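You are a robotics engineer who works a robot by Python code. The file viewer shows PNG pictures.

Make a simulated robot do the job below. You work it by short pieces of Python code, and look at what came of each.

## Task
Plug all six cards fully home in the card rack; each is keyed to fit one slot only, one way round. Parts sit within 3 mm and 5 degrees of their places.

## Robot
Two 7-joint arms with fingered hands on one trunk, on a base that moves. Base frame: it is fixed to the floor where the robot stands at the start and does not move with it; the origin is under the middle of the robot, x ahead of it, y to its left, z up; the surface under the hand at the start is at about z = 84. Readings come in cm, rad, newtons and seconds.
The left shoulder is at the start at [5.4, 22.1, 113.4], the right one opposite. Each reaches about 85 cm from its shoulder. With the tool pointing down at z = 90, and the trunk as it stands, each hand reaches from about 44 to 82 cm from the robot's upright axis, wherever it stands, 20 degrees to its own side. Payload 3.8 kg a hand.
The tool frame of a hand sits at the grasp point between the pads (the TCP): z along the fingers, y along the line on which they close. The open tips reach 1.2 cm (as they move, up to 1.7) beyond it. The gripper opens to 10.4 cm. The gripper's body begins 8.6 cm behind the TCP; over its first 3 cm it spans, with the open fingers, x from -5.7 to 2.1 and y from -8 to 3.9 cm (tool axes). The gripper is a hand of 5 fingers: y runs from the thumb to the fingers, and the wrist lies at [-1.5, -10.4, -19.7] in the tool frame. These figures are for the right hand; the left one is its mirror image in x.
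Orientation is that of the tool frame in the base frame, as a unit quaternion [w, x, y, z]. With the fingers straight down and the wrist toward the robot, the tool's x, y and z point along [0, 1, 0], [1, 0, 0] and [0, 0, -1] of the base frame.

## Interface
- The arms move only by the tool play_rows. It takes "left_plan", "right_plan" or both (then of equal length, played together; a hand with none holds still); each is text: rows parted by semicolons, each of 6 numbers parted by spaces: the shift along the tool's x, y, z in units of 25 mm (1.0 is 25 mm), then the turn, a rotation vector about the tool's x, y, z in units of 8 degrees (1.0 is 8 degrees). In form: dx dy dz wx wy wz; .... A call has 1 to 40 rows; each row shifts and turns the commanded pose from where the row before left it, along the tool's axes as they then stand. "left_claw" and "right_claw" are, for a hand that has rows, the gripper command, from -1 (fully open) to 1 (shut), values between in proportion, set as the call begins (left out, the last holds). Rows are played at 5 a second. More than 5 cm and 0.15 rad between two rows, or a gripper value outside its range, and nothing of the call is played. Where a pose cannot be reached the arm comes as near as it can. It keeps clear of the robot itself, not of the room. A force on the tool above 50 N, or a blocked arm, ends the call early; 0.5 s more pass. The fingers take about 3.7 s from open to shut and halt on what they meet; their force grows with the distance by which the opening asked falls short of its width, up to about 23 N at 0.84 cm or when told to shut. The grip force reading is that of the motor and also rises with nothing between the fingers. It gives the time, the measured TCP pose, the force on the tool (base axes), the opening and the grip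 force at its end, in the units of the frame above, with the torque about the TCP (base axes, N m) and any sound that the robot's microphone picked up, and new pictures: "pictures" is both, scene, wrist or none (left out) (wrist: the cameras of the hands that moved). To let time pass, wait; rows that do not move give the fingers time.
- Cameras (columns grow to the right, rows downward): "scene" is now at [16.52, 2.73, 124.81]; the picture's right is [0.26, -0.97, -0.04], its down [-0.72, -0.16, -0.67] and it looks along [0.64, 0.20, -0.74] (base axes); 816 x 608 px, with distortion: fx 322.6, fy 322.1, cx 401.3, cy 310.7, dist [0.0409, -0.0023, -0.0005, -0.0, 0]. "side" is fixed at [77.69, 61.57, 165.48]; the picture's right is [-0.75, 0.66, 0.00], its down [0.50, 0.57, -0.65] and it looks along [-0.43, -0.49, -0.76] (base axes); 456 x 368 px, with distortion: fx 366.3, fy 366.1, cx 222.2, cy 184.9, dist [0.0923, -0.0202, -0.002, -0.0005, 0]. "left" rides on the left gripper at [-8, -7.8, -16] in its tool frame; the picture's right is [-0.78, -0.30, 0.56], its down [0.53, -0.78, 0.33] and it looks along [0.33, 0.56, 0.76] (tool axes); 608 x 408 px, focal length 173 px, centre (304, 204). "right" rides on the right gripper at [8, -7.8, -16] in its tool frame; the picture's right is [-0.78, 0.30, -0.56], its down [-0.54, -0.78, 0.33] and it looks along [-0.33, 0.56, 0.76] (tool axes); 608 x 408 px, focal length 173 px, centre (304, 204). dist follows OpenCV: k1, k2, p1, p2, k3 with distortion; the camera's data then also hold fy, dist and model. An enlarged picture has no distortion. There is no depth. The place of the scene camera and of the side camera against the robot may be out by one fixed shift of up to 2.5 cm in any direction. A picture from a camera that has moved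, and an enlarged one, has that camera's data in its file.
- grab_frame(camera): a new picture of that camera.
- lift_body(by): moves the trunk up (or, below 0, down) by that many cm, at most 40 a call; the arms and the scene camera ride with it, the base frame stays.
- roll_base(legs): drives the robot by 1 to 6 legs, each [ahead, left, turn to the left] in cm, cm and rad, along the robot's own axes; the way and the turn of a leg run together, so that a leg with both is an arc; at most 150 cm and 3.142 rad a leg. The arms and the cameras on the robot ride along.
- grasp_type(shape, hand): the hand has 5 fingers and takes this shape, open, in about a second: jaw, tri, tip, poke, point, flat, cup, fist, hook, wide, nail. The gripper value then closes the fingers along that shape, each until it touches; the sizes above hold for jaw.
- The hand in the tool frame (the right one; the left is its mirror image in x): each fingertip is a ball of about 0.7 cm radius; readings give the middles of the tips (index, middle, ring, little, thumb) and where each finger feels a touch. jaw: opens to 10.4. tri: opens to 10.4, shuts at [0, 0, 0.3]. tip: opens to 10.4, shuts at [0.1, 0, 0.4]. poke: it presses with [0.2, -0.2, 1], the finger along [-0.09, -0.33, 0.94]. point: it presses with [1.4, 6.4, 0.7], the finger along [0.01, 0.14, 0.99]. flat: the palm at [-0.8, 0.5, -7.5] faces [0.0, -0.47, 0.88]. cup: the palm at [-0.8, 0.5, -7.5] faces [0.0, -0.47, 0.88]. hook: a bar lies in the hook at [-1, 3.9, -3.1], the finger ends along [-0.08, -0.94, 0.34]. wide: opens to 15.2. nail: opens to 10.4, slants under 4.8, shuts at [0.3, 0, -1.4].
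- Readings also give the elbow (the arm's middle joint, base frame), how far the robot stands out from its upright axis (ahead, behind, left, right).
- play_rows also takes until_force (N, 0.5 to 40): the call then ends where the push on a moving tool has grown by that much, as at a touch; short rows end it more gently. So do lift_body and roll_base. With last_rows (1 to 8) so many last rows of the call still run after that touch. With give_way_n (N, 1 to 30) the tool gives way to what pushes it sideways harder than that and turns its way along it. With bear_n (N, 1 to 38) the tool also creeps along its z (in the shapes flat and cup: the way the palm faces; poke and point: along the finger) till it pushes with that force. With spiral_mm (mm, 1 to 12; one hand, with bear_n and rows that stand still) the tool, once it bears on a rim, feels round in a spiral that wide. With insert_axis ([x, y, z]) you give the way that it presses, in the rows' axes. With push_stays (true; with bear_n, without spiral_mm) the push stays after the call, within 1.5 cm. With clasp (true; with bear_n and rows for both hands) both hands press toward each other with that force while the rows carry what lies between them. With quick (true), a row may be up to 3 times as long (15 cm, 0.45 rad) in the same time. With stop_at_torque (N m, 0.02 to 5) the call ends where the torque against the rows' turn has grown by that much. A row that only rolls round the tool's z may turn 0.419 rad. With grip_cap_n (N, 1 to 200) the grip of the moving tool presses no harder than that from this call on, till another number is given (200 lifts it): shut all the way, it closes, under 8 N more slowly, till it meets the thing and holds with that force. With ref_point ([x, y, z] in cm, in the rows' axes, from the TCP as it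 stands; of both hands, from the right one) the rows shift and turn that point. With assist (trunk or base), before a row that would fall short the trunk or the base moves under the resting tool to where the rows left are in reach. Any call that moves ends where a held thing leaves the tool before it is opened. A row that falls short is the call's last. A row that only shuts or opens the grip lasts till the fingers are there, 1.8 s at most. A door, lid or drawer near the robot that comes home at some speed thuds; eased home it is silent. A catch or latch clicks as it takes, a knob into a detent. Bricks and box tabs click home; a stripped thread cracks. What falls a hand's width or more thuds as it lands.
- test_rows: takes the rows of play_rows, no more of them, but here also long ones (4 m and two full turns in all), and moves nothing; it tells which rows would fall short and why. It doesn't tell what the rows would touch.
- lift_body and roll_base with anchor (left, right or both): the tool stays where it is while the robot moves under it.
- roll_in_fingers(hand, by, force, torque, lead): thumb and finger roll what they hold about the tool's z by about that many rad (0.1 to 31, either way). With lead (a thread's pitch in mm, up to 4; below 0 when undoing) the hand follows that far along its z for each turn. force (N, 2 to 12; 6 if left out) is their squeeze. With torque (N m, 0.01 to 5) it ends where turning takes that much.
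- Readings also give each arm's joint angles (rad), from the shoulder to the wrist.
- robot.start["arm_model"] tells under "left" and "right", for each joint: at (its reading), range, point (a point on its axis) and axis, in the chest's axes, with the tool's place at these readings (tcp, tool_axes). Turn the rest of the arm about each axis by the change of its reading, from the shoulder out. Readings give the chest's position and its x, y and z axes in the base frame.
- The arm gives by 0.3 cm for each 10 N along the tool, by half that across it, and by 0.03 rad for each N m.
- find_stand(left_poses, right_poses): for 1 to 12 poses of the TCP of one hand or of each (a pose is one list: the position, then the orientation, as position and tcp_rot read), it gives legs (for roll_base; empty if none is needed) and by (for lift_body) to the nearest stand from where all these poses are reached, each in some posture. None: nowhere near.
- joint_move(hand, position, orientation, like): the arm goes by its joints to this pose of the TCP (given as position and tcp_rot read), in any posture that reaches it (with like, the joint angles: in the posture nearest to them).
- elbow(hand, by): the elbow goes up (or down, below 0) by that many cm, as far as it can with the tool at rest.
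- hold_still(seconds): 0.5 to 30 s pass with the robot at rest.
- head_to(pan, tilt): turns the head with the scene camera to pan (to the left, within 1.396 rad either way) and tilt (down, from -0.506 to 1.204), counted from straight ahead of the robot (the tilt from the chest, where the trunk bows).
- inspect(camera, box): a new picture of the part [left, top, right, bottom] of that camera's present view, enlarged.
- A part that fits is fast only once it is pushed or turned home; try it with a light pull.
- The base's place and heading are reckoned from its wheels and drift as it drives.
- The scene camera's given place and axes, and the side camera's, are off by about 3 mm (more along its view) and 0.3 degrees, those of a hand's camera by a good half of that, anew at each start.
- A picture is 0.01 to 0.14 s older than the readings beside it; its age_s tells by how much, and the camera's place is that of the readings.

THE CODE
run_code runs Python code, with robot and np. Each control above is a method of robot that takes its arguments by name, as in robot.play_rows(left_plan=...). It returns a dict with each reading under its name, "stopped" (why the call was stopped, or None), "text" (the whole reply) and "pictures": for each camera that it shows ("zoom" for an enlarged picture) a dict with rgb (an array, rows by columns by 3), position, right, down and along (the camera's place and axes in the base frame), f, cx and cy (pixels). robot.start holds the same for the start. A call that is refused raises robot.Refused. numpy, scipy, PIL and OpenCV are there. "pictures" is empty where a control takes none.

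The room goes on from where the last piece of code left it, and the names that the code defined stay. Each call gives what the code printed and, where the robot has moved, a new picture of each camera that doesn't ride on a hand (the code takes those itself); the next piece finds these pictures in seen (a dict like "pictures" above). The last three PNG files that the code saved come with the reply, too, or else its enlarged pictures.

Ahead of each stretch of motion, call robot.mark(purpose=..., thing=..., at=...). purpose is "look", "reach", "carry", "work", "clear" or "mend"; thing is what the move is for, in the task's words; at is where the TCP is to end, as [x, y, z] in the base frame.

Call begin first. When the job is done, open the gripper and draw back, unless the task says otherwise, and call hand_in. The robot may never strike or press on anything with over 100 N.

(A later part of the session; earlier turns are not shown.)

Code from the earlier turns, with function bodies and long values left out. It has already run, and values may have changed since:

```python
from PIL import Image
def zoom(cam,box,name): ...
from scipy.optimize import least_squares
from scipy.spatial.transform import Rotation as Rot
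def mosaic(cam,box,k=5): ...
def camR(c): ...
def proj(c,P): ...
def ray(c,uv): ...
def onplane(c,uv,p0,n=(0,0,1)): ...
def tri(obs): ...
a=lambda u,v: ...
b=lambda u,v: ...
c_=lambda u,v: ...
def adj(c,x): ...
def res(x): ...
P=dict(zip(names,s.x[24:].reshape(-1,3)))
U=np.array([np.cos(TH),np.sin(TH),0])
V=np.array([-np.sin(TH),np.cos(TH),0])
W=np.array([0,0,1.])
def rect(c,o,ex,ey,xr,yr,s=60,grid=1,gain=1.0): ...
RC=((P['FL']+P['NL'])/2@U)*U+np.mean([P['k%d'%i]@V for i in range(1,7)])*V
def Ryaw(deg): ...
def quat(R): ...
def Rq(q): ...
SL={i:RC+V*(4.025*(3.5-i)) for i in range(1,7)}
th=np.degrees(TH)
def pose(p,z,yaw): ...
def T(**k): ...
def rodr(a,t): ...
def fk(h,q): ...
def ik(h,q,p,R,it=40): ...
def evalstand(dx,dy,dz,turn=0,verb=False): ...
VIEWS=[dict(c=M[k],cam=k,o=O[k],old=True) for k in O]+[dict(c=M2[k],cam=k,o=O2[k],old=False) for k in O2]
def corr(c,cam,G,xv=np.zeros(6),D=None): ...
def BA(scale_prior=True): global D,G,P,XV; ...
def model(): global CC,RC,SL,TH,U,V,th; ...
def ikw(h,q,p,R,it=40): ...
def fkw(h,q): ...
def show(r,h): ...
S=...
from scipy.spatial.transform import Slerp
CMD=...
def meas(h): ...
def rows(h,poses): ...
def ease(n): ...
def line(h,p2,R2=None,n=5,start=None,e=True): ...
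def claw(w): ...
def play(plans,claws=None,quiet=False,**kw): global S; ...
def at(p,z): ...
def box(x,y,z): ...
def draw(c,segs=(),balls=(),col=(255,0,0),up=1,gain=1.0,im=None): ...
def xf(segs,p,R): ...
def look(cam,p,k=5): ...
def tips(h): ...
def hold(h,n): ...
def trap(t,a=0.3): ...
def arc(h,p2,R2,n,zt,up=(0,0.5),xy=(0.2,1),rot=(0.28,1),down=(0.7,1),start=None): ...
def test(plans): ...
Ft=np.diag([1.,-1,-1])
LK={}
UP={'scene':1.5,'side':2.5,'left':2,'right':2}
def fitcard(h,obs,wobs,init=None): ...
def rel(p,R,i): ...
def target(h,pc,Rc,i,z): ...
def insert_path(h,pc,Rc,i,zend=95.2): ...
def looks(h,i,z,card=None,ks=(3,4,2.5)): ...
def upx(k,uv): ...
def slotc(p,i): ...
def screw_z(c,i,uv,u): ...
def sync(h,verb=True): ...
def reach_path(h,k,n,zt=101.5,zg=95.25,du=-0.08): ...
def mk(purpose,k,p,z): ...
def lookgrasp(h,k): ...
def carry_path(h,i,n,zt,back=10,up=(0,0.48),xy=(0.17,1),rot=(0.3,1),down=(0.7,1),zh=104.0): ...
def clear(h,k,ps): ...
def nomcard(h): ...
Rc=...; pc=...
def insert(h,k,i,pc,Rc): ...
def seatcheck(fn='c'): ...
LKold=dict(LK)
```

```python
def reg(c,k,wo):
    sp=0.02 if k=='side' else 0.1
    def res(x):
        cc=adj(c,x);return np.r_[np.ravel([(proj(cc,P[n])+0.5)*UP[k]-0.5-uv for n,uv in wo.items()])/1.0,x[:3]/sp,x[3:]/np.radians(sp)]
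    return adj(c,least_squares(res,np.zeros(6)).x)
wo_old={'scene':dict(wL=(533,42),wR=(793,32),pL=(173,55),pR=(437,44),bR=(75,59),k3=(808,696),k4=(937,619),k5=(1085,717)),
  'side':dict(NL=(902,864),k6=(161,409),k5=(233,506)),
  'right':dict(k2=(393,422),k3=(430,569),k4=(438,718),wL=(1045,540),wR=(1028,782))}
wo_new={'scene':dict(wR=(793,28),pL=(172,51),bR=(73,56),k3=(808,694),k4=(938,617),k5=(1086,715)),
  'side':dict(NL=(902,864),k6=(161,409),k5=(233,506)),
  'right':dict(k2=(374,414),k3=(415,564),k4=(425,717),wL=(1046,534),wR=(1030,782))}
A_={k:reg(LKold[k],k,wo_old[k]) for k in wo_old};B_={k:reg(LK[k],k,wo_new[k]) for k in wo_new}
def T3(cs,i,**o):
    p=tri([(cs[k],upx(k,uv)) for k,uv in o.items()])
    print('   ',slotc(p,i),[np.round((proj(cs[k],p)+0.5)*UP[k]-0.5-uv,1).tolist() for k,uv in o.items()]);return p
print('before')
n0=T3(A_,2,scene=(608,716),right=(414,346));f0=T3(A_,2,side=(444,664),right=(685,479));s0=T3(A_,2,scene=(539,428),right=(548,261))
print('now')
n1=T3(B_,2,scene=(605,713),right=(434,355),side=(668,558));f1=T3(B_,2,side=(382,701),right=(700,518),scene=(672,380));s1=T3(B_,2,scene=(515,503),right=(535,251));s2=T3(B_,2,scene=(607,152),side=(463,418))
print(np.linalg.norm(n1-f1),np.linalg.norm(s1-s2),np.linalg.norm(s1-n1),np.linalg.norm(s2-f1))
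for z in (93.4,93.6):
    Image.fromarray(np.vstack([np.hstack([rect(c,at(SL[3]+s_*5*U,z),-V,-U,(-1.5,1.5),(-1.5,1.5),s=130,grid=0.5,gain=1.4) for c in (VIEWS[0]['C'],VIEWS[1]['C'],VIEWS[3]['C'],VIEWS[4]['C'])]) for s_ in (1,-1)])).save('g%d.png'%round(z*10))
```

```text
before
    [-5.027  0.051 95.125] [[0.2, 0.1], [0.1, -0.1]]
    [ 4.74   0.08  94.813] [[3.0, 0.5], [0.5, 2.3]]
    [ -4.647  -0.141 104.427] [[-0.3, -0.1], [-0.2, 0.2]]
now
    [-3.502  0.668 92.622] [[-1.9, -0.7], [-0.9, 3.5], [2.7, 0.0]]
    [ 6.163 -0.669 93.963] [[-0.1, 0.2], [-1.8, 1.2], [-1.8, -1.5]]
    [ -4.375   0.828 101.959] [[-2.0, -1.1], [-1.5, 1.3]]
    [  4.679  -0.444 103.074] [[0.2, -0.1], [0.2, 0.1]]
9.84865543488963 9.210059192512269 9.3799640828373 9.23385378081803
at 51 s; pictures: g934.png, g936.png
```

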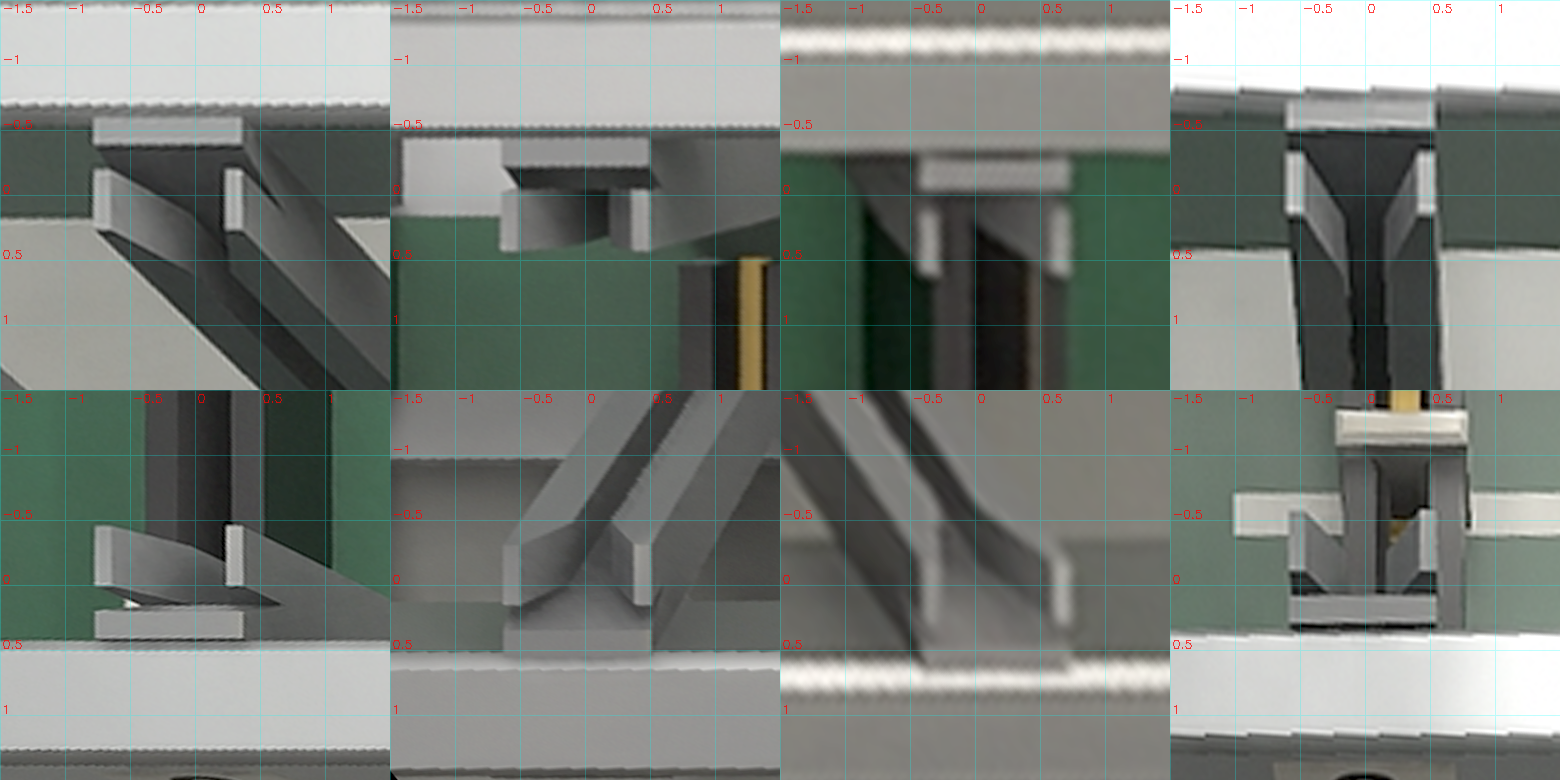

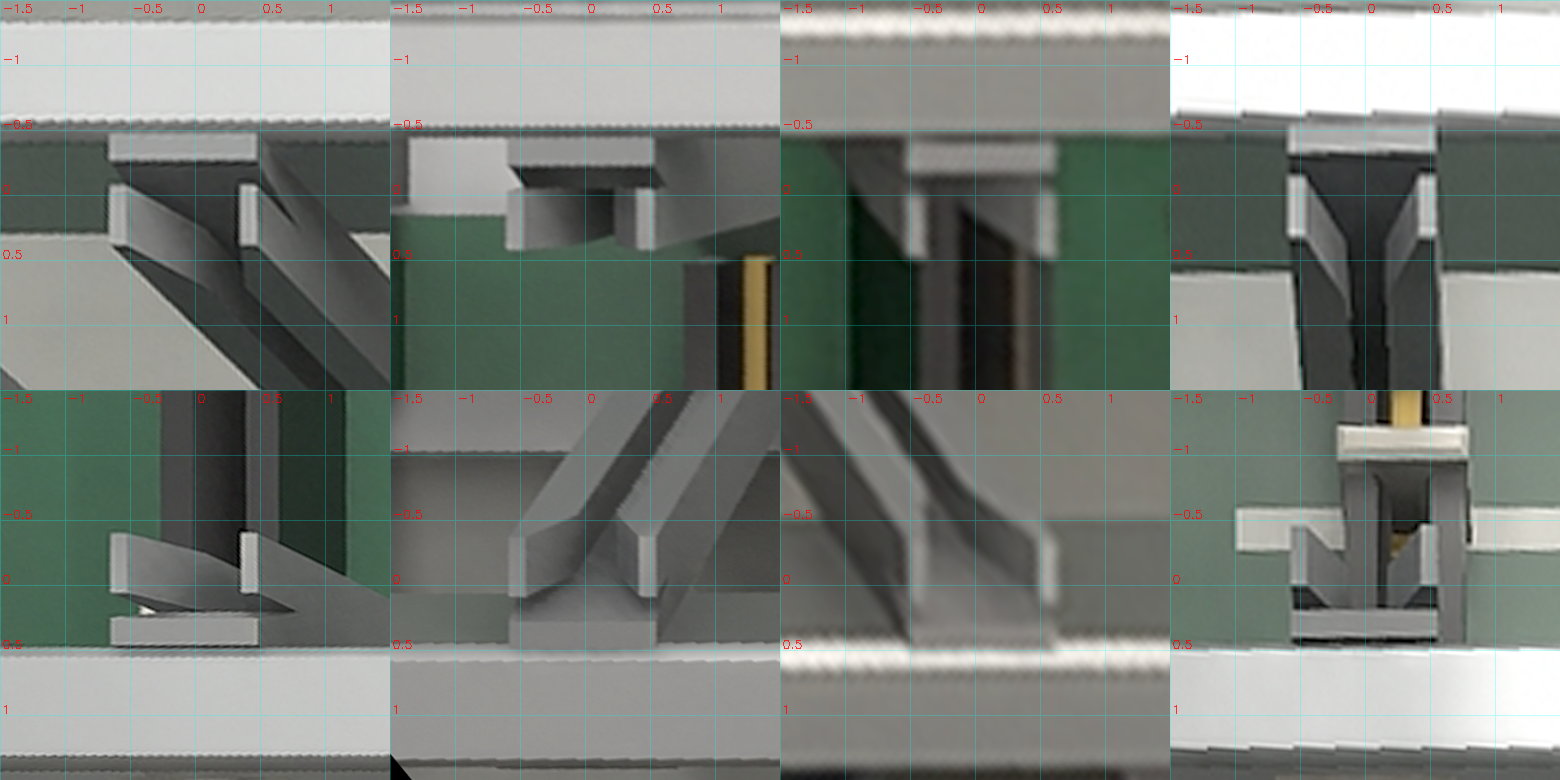

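```python
mk('mend','r',SL[2],105.3)
p,R=CMD['right']
play({'right':line('right',at(p,105.3),n=5)})
looks('right',2,98,ks=(3,4,2.5))
```

```text
t 51.9 stopped None
 pos [27.91, 24.96, 105.22] rot [91.27  -0.904  1.156] F [0.1, -0.4, -1.0] T [0.0, 0.01, 0.01]
 w 0.83 ff 22.6 tips [[0.77, 1.21, 0.45], [-1.18, 0.88, 0.3], [-2.47, -0.5, -6.5], [-3.68, -0.6, -6.99], [0.2, -1.14, 0.3]]
 q [1.726, 0.524, -1.234, 1.934, 1.789, -1.223, -0.173] chest [-8.57, 18.05, 114.01]
  > right_touch: [[0.92, 0.87, 0.52], [-1.08, 0.46, 0.29], -, -, [0.13, -0.83, 0.32]]
  > right joints allow a turn about the tool's z of: [3.491, -2.618]
 meas-cmd [ 0.004 -0.01  -0.08 ] [-0.035  0.    -0.056]
at 52 s; pictures: scene, side, a.png, b.png, c.png
```

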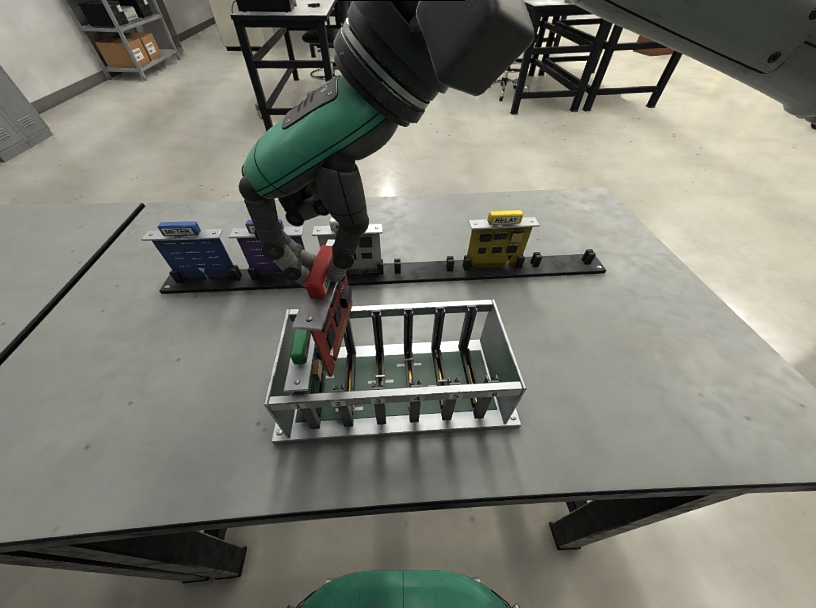

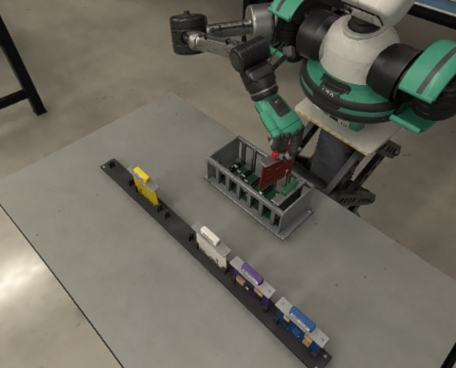

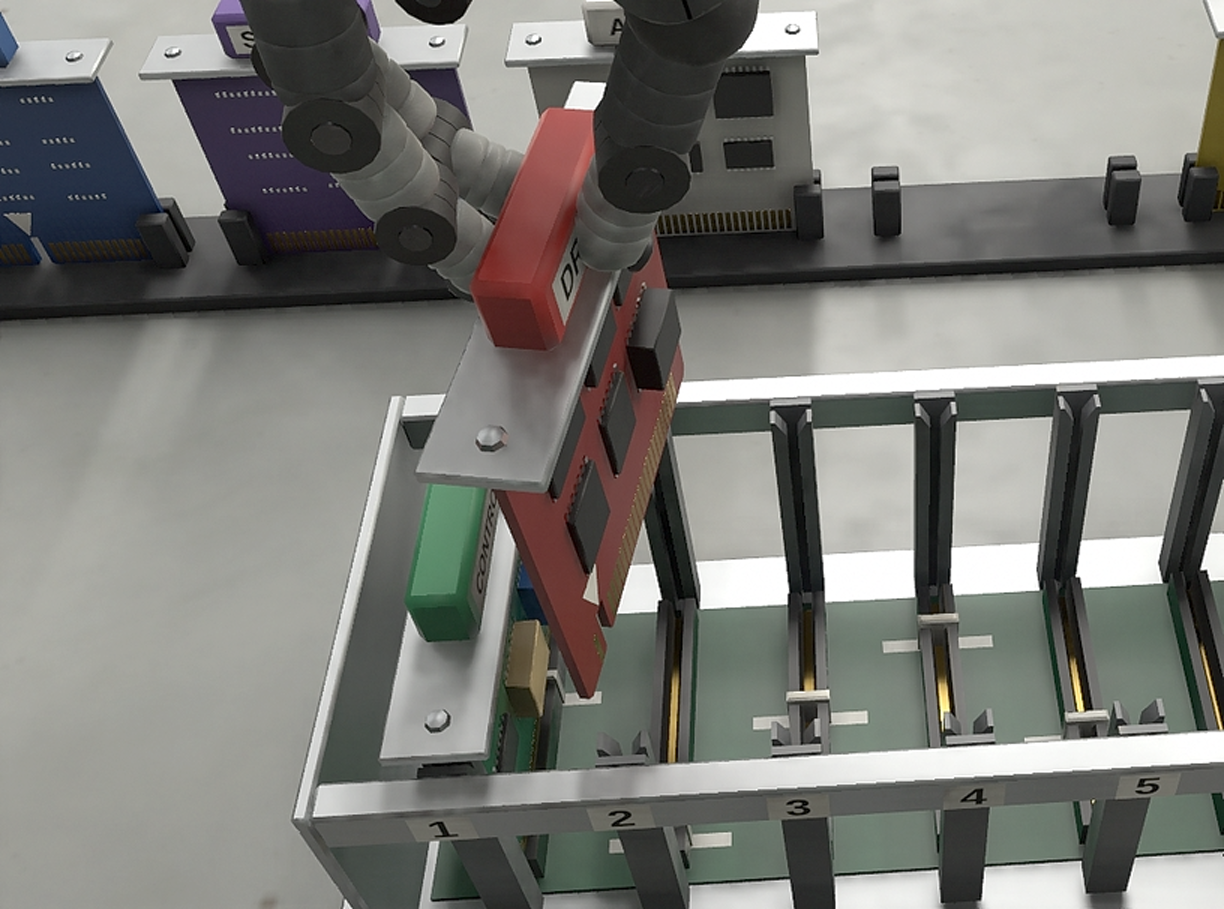

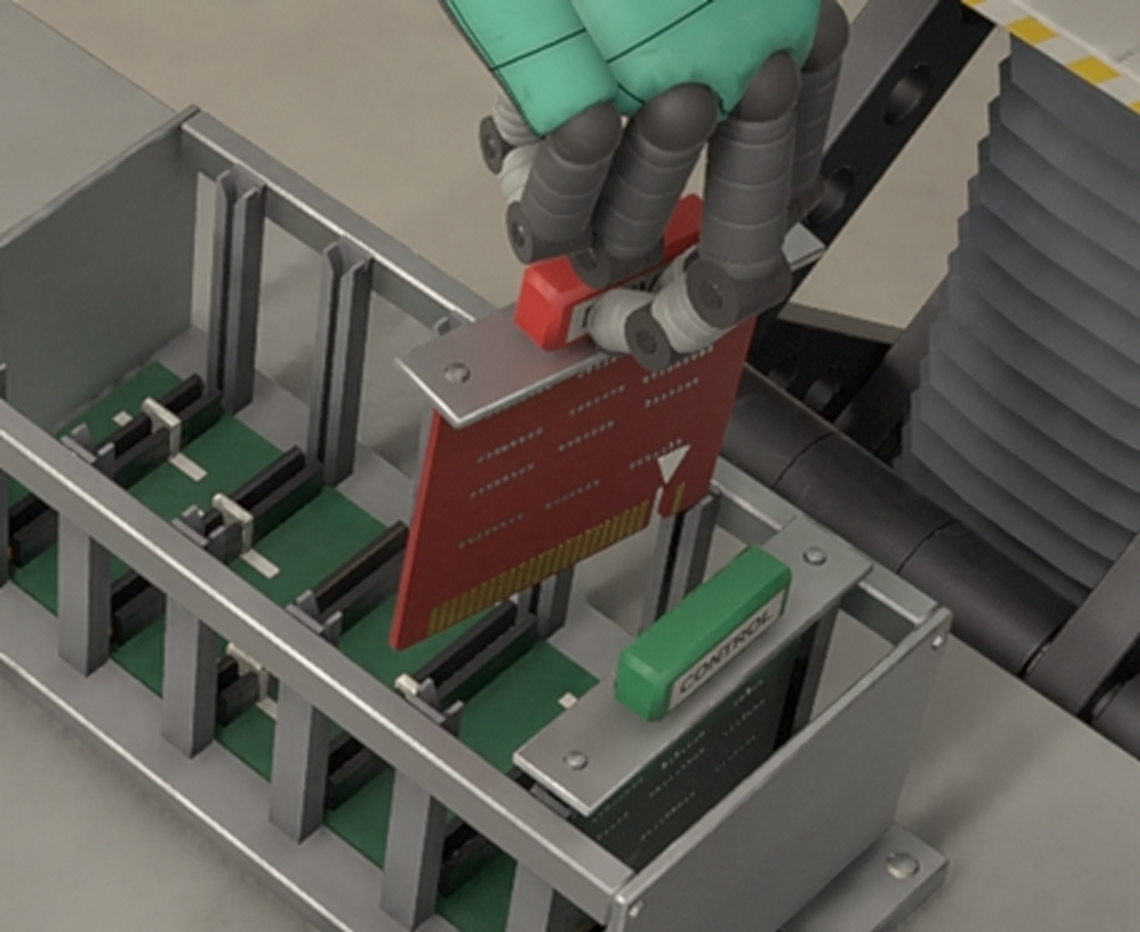

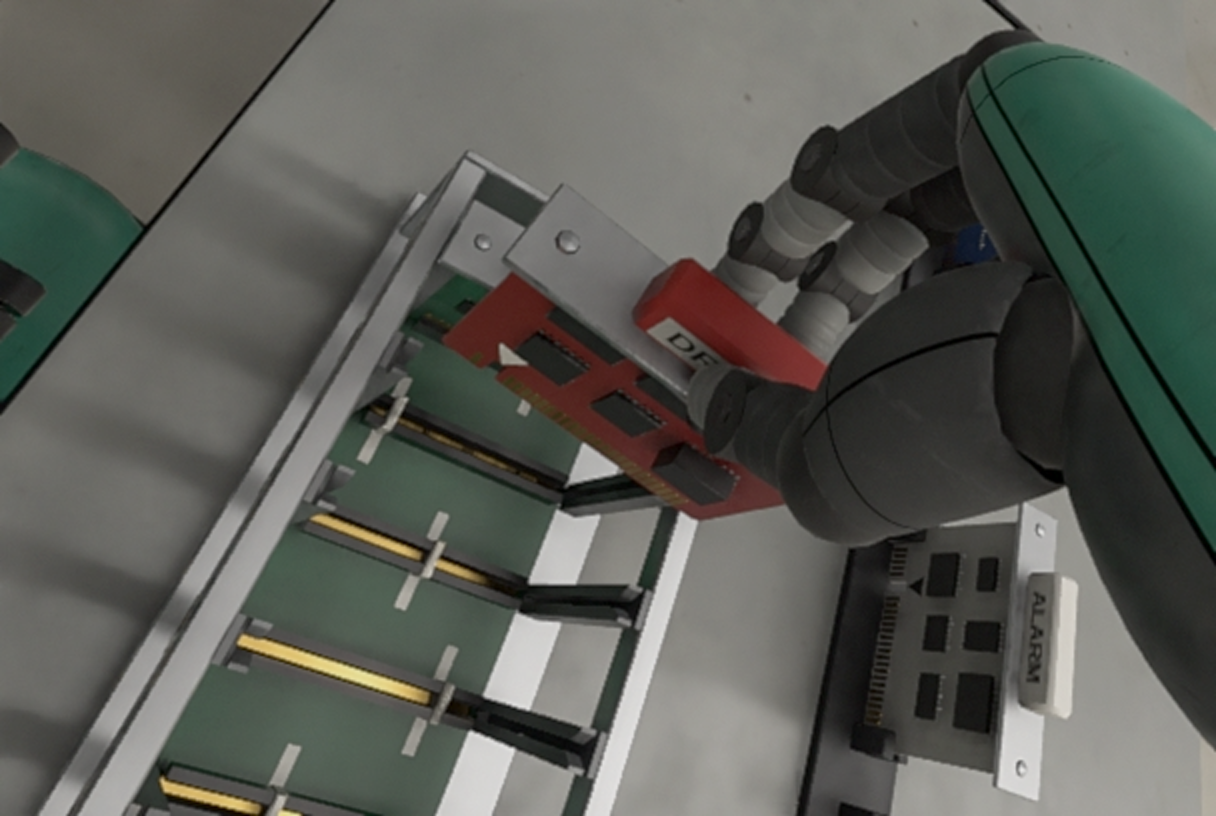

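```python
ZB=-9.18;XB=4.94
def rel(p,R,i):
    B=np.array([U,V,W])
    for m in ((0,0,0),(XB,0,ZB),(-XB,0,ZB)): print('  ',m,B@(p+R@np.array(m)-SL[i]))
pc,Rc=fitcard('right',{'scene':[((4.6,0,.1),(491,438)),((XB,0,ZB),(587,698)),((-XB,.12,ZB),(684,360)),((5.5,-1.2,0),(416,471)),((5.5,1.2,0),(548,483)),((-5.5,-1.2,0),(574,83))],
 'side':[((-4.6,0,.1),(457,372)),((-XB,0,ZB),(395,648)),((3.3,-.12,-7.85),(665,484)),((-5.5,-1.2,0),(458,422)),((-5.5,1.2,0),(395,358)),((5.5,-1.2,0),(823,246))],
 'right':[((4.6,0,.1),(568,241)),((XB,.12,ZB),(442,341)),((-XB,.12,ZB),(700,520)),((3.3,.12,-7.85),(502,365))]},
 {'scene':dict(wL=(533,39),wR=(793,28),pL=(172,52),pR=(437,41),bR=(74,56),k3=(808,694),k4=(938,617),k5=(1086,715)),
  'side':dict(NL=(902,864),k6=(161,409),k5=(233,506)),
  'right':dict(k2=(392,415),k3=(431,560),k4=(440,706),wL=(1040,530),wR=(1021,768))})
rel(pc,Rc,2)
def card_move(h,pc,Rc,i,z,n,du=0):
    pt,Rt=meas(h);p0,R0c=CMD[h]
    pt=(pt+p0)/2;Rt=Slerp([0,1],Rot.from_matrix([Rt,R0c]))(0.5).as_matrix()
    Rd=Ryaw(th+(90 if h=='right' else -90))@Ft;dR=Rd@Rc.T
    return line(h,at(SL[i]+du*U,z)+dR@(pt-pc),dR@Rt,n)
ps=card_move('right',pc,Rc,2,103.45,7)
print(ps[-1][0]);test({'right':ps});
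```

```text
scene [[2.6, -2.8], [-0.2, -2.6], [-2.5, 6.7], [-1.4, 2.6], [-1.5, 1.4], [-1.8, -4.4]] | [[-0.2, 0.3], [-0.3, 0.8], [0.8, -0.3], [-0.2, 0.5], [0.2, -0.4], [0.4, -0.9], [1.0, 0.4], [0.3, -0.6]] [0.031 0.05  0.017] [-0.04   0.022 -0.   ]
side [[0.4, -0.8], [-1.5, 0.6], [-1.2, 0.5], [1.0, 0.1], [-2.8, -1.2], [2.8, -0.1]] | [[1.2, -0.3], [-0.4, 1.1], [-0.5, 0.6]] [ 0.007  0.005 -0.004] [ 0.014 -0.014  0.004]
right [[-0.1, 2.2], [0.7, 2.1], [-2.7, 0.2], [-0.5, -0.5]] | [[1.3, -1.3], [1.3, 0.6], [0.5, -0.0], [-1.0, -0.5], [-0.2, 1.0]] [ 0.268 -0.065 -0.089] [ 0.003 -0.104 -0.06 ]
in hand [-0.293 -0.118  1.193] [ 2.005 -2.219  7.973]
   (0, 0, 0) [  0.175   0.03  104.03 ]
   (4.94, 0, -9.18) [-4.208  0.705 94.595]
   (-4.94, 0, -9.18) [ 5.508 -1.004 95.132]
[ 27.792  24.86  104.697]
every row is in reach
right fingertips at the last pose, as now bent (base frame): [[26.8, 25.9, 104.4], [28.8, 26.0, 104.4], [30.6, 24.7, 111.1], [31.8, 24.8, 111.5], [27.8, 23.7, 104.4]]
at 52 s; pictures: scene, side
```

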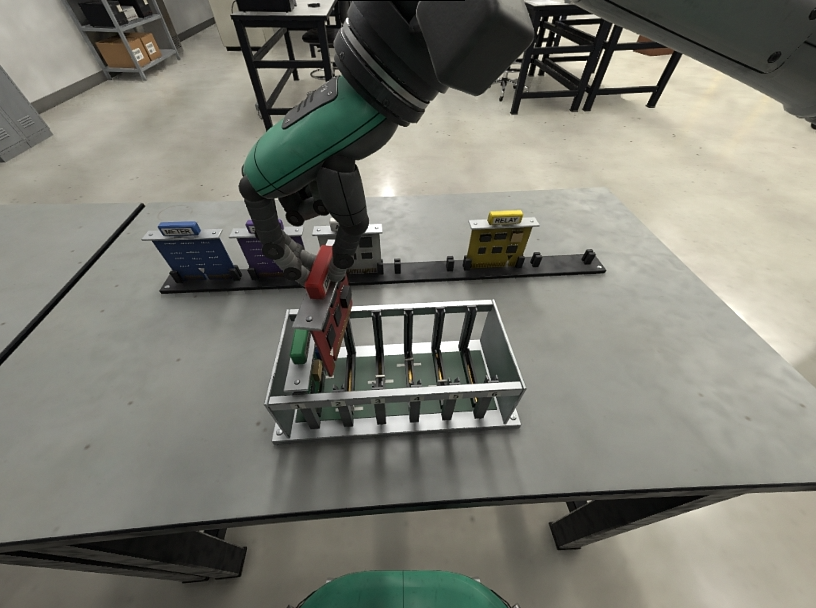

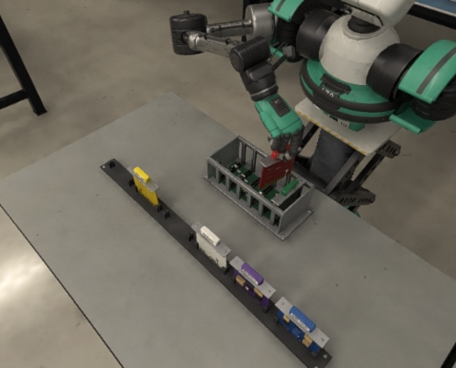

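```python
play({'right':ps})
looks('right',2,98,ks=(3,4,2.5))
```

```text
t 53.6 stopped None
 pos [27.89, 24.86, 104.79] rot [100.986   2.354   1.731] F [0.2, 0.1, -0.9] T [0.02, 0.01, 0.01]
 w 0.83 ff 22.9 tips [[0.77, 1.21, 0.45], [-1.27, 0.74, 0.22], [-2.47, -0.5, -6.5], [-3.68, -0.6, -6.99], [0.11, -1.29, 0.33]]
 q [1.67, 0.48, -1.203, 1.834, 1.904, -1.295, -0.391] chest [-8.56, 18.04, 114.01]
  > right_touch: [[0.86, 0.75, 0.56], [-1.28, 0.3, 0.17], -, -, [0.07, -0.82, 0.28]]
  > right joints allow a turn about the tool's z of: [3.665, -2.443]
 meas-cmd [0.098 0.    0.093] [-0.005 -0.093 -0.224]
at 54 s; pictures: scene, side, a.png, b.png, c.png
```

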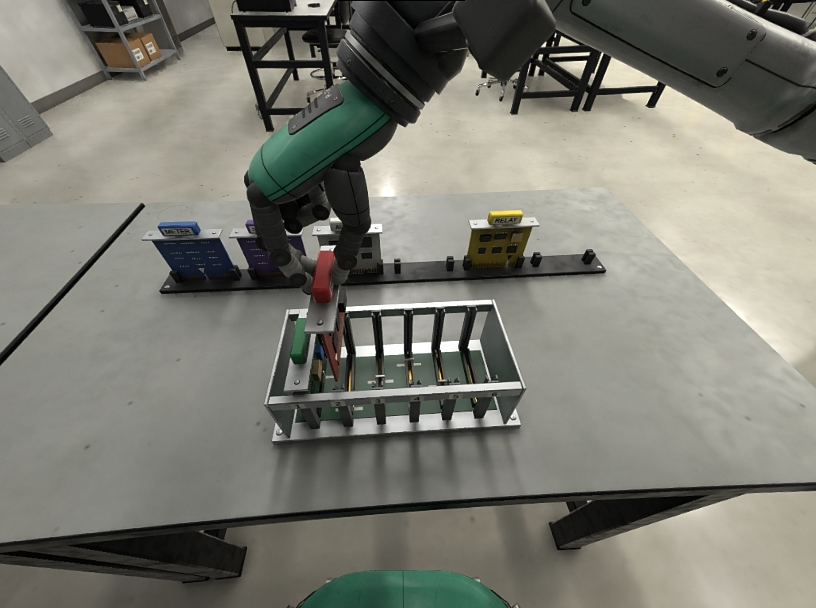

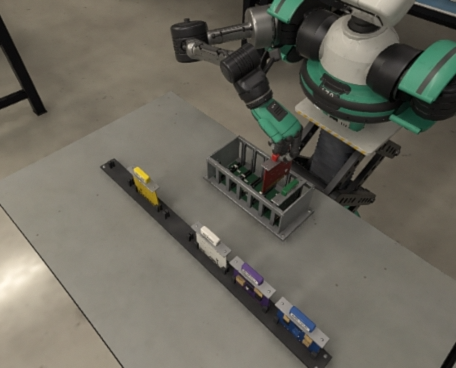

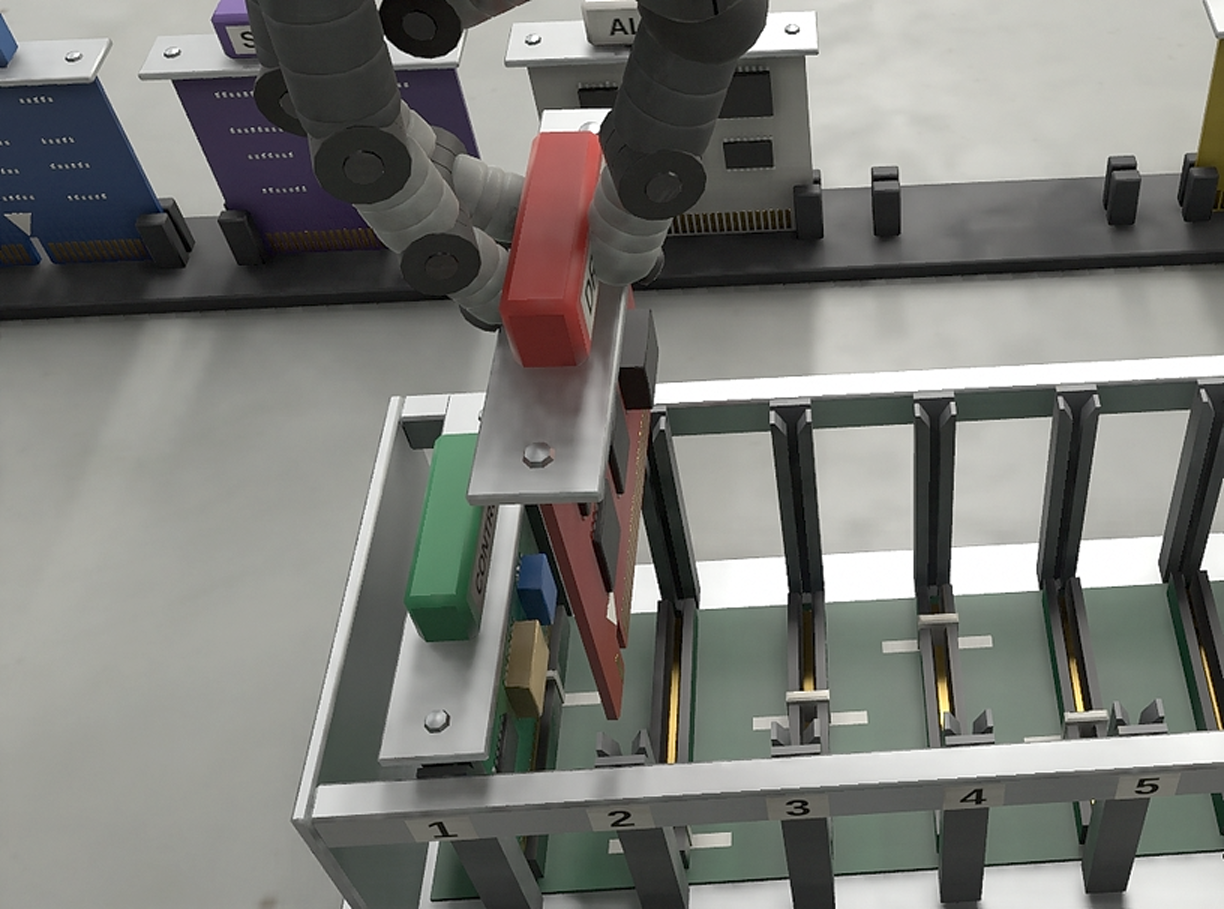

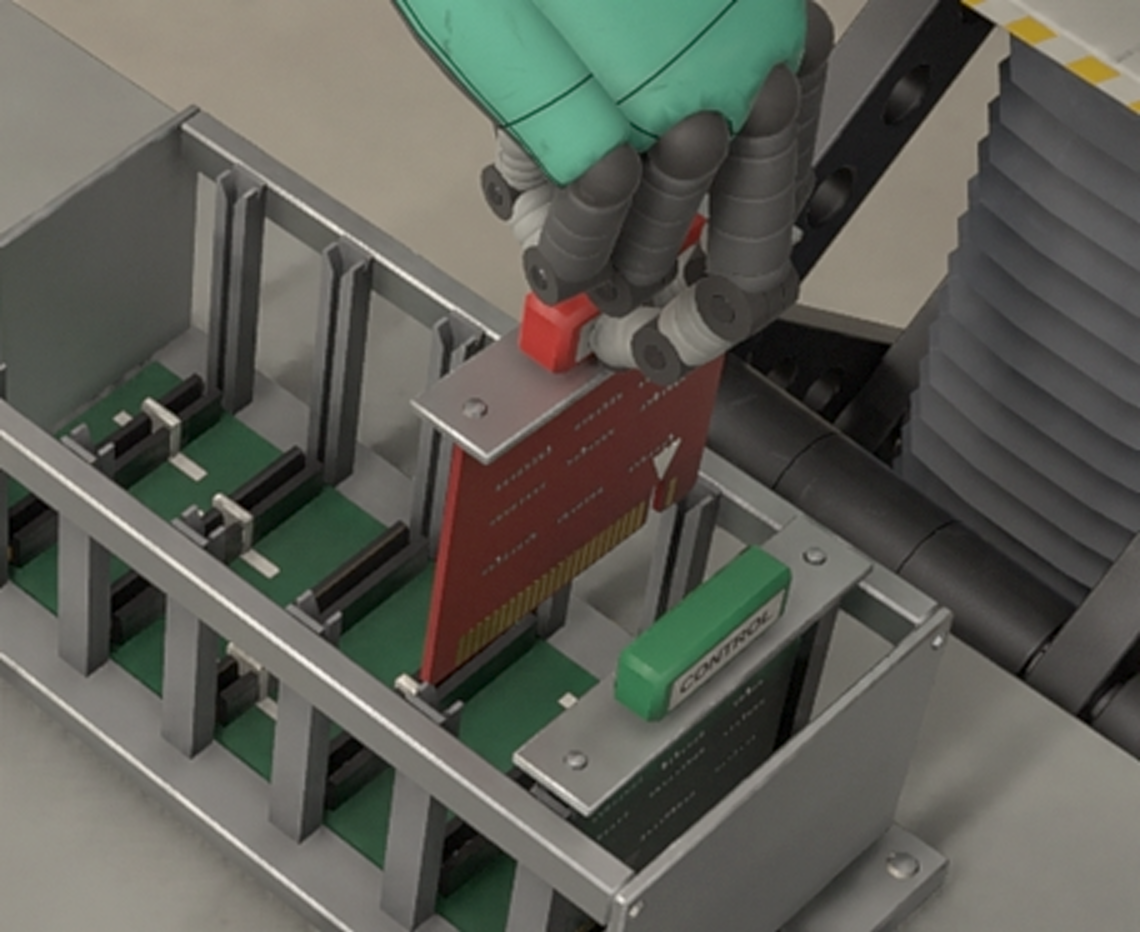

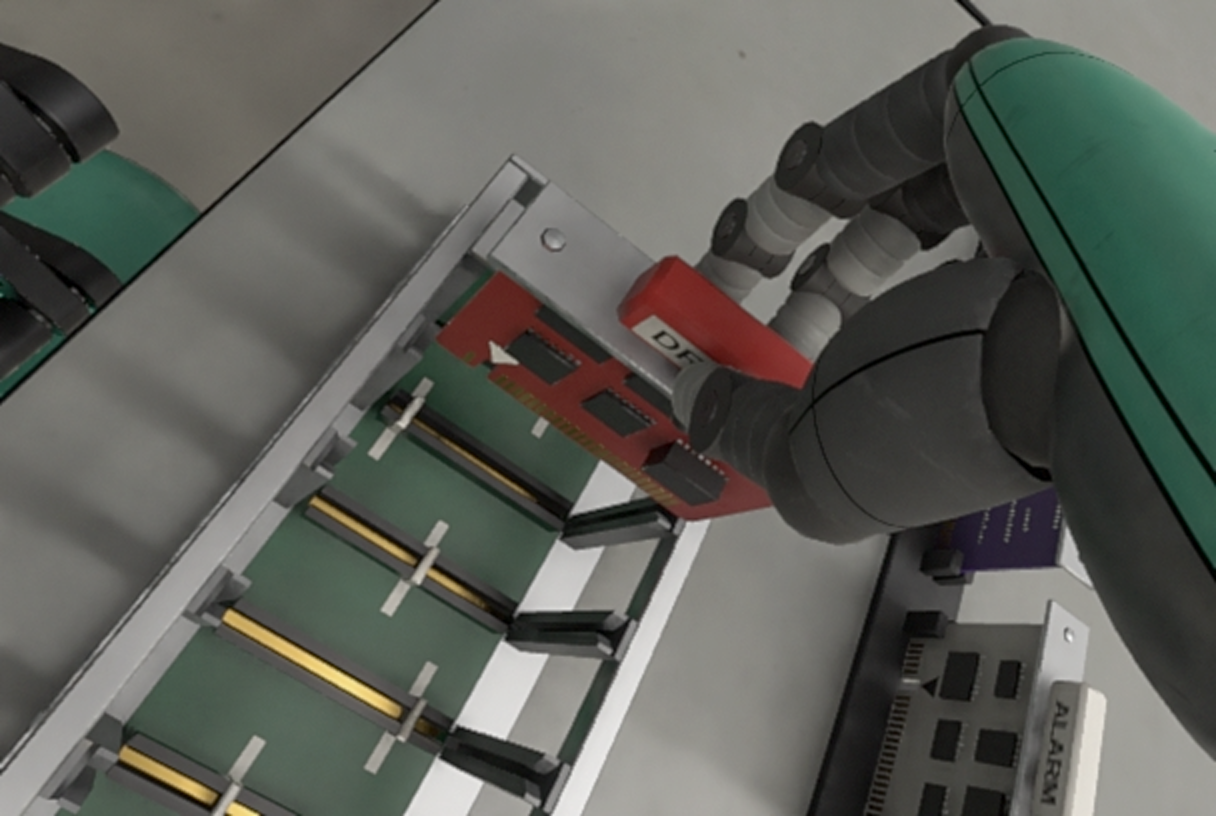

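```python
wo={'scene':dict(wL=(533,39),wR=(793,28),pL=(172,52),bR=(74,56),k3=(808,694),k4=(938,617),k5=(1086,715)),
  'side':dict(NL=(902,864),k6=(161,409),k5=(233,506)),
  'right':dict(k2=(408,413),k3=(422,567),k4=(410,722),wL=(1069,635))}
pc,Rc=fitcard('right',{'scene':[((4.6,0,.1),(538,454)),((XB,0,ZB),(613,719)),((5.5,-1.2,0),(467,495)),((5.5,1.2,0),(601,495)),((-5.5,-1.2,0),(543,110))],
 'side':[((-4.6,0,.1),(476,408)),((-XB,0,ZB),(427,683)),((3.3,-.12,-7.85),(662,480)),((-5.5,-1.2,0),(486,459)),((-5.5,1.2,0),(411,401))],
 'right':[((4.6,0,.1),(553,239)),((XB,.12,ZB),(435,340)),((-XB,.12,ZB),(687,521)),((3.3,.12,-7.85),(491,363))]},wo)
rel(pc,Rc,2)
B_={k:reg(LK[k],k,wo[k]) for k in wo}
T3(B_,2,scene=(620,719),right=(435,340));T3(B_,2,side=(422,680),right=(687,521));
```

```text
scene [[0.5, -1.4], [-1.1, 0.7], [-2.0, 2.5], [0.1, -1.3], [-1.1, 0.1]] | [[-0.3, 0.4], [-0.4, 0.9], [0.7, -0.2], [0.1, -0.3], [0.3, -0.9], [1.0, 0.4], [0.2, -0.6]] [0.026 0.054 0.007] [-0.041  0.009 -0.003]
side [[-0.4, -0.8], [0.7, -0.7], [-0.9, 0.7], [1.7, -0.6], [-2.4, 0.5]] | [[1.2, -0.3], [-0.4, 1.1], [-0.5, 0.6]] [ 0.007  0.004 -0.005] [ 0.014 -0.013  0.005]
right [[-0.4, 2.0], [-1.1, 0.3], [-0.1, 1.0], [0.4, -0.6]] | [[0.9, -0.8], [2.2, 0.2], [-0.5, 0.2], [-1.6, 0.6]] [ 0.209 -0.033 -0.109] [-0.    -0.052 -0.06 ]
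in hand [-0.294 -0.148  1.282] [ 1.617 -3.312  9.079]
   (0, 0, 0) [  0.101  -0.028 103.494]
   (4.94, 0, -9.18) [-4.654  0.157 94.219]
   (-4.94, 0, -9.18) [ 5.221 -0.073 94.414]
    [-4.643 -0.002 94.269] [[-2.5, -1.0], [-1.8, 1.3]]
    [ 5.241 -0.186 94.406] [[1.6, 0.2], [0.1, 1.2]]
at 54 s; pictures: none, as the robot has not moved
```

```python
mk('carry','r',SL[2],95.8)
play({'right':card_move('right',pc,Rc,2,103.1,3,du=-0.06)})
looks('right',2,98,ks=(3,4,2.5))
```

```text
t 54.7 stopped None
 pos [27.62, 24.99, 104.43] rot [102.254   3.463   1.127] F [0.6, -0.2, -1.0] T [-0.03, 0.0, -0.01]
 w 0.74 ff 22.5 tips [[0.93, 1.02, 0.39], [-0.59, 0.87, 0.18], [-2.47, -0.5, -6.5], [-3.68, -0.6, -6.99], [0.27, -1.3, 0.3]]
 q [1.662, 0.466, -1.204, 1.815, 1.922, -1.312, -0.412] chest [-8.57, 18.04, 114.01]
  > right_touch: [[1.05, 0.73, 0.55], [-0.55, 0.49, 0.2], -, -, [0.23, -0.82, 0.3]]
  > right joints allow a turn about the tool's z of: [3.84, -2.269]
 meas-cmd [-0.082  0.107  0.075] [-0.032 -0.08  -0.148]
at 55 s; pictures: scene, side, a.png, b.png, c.png
```

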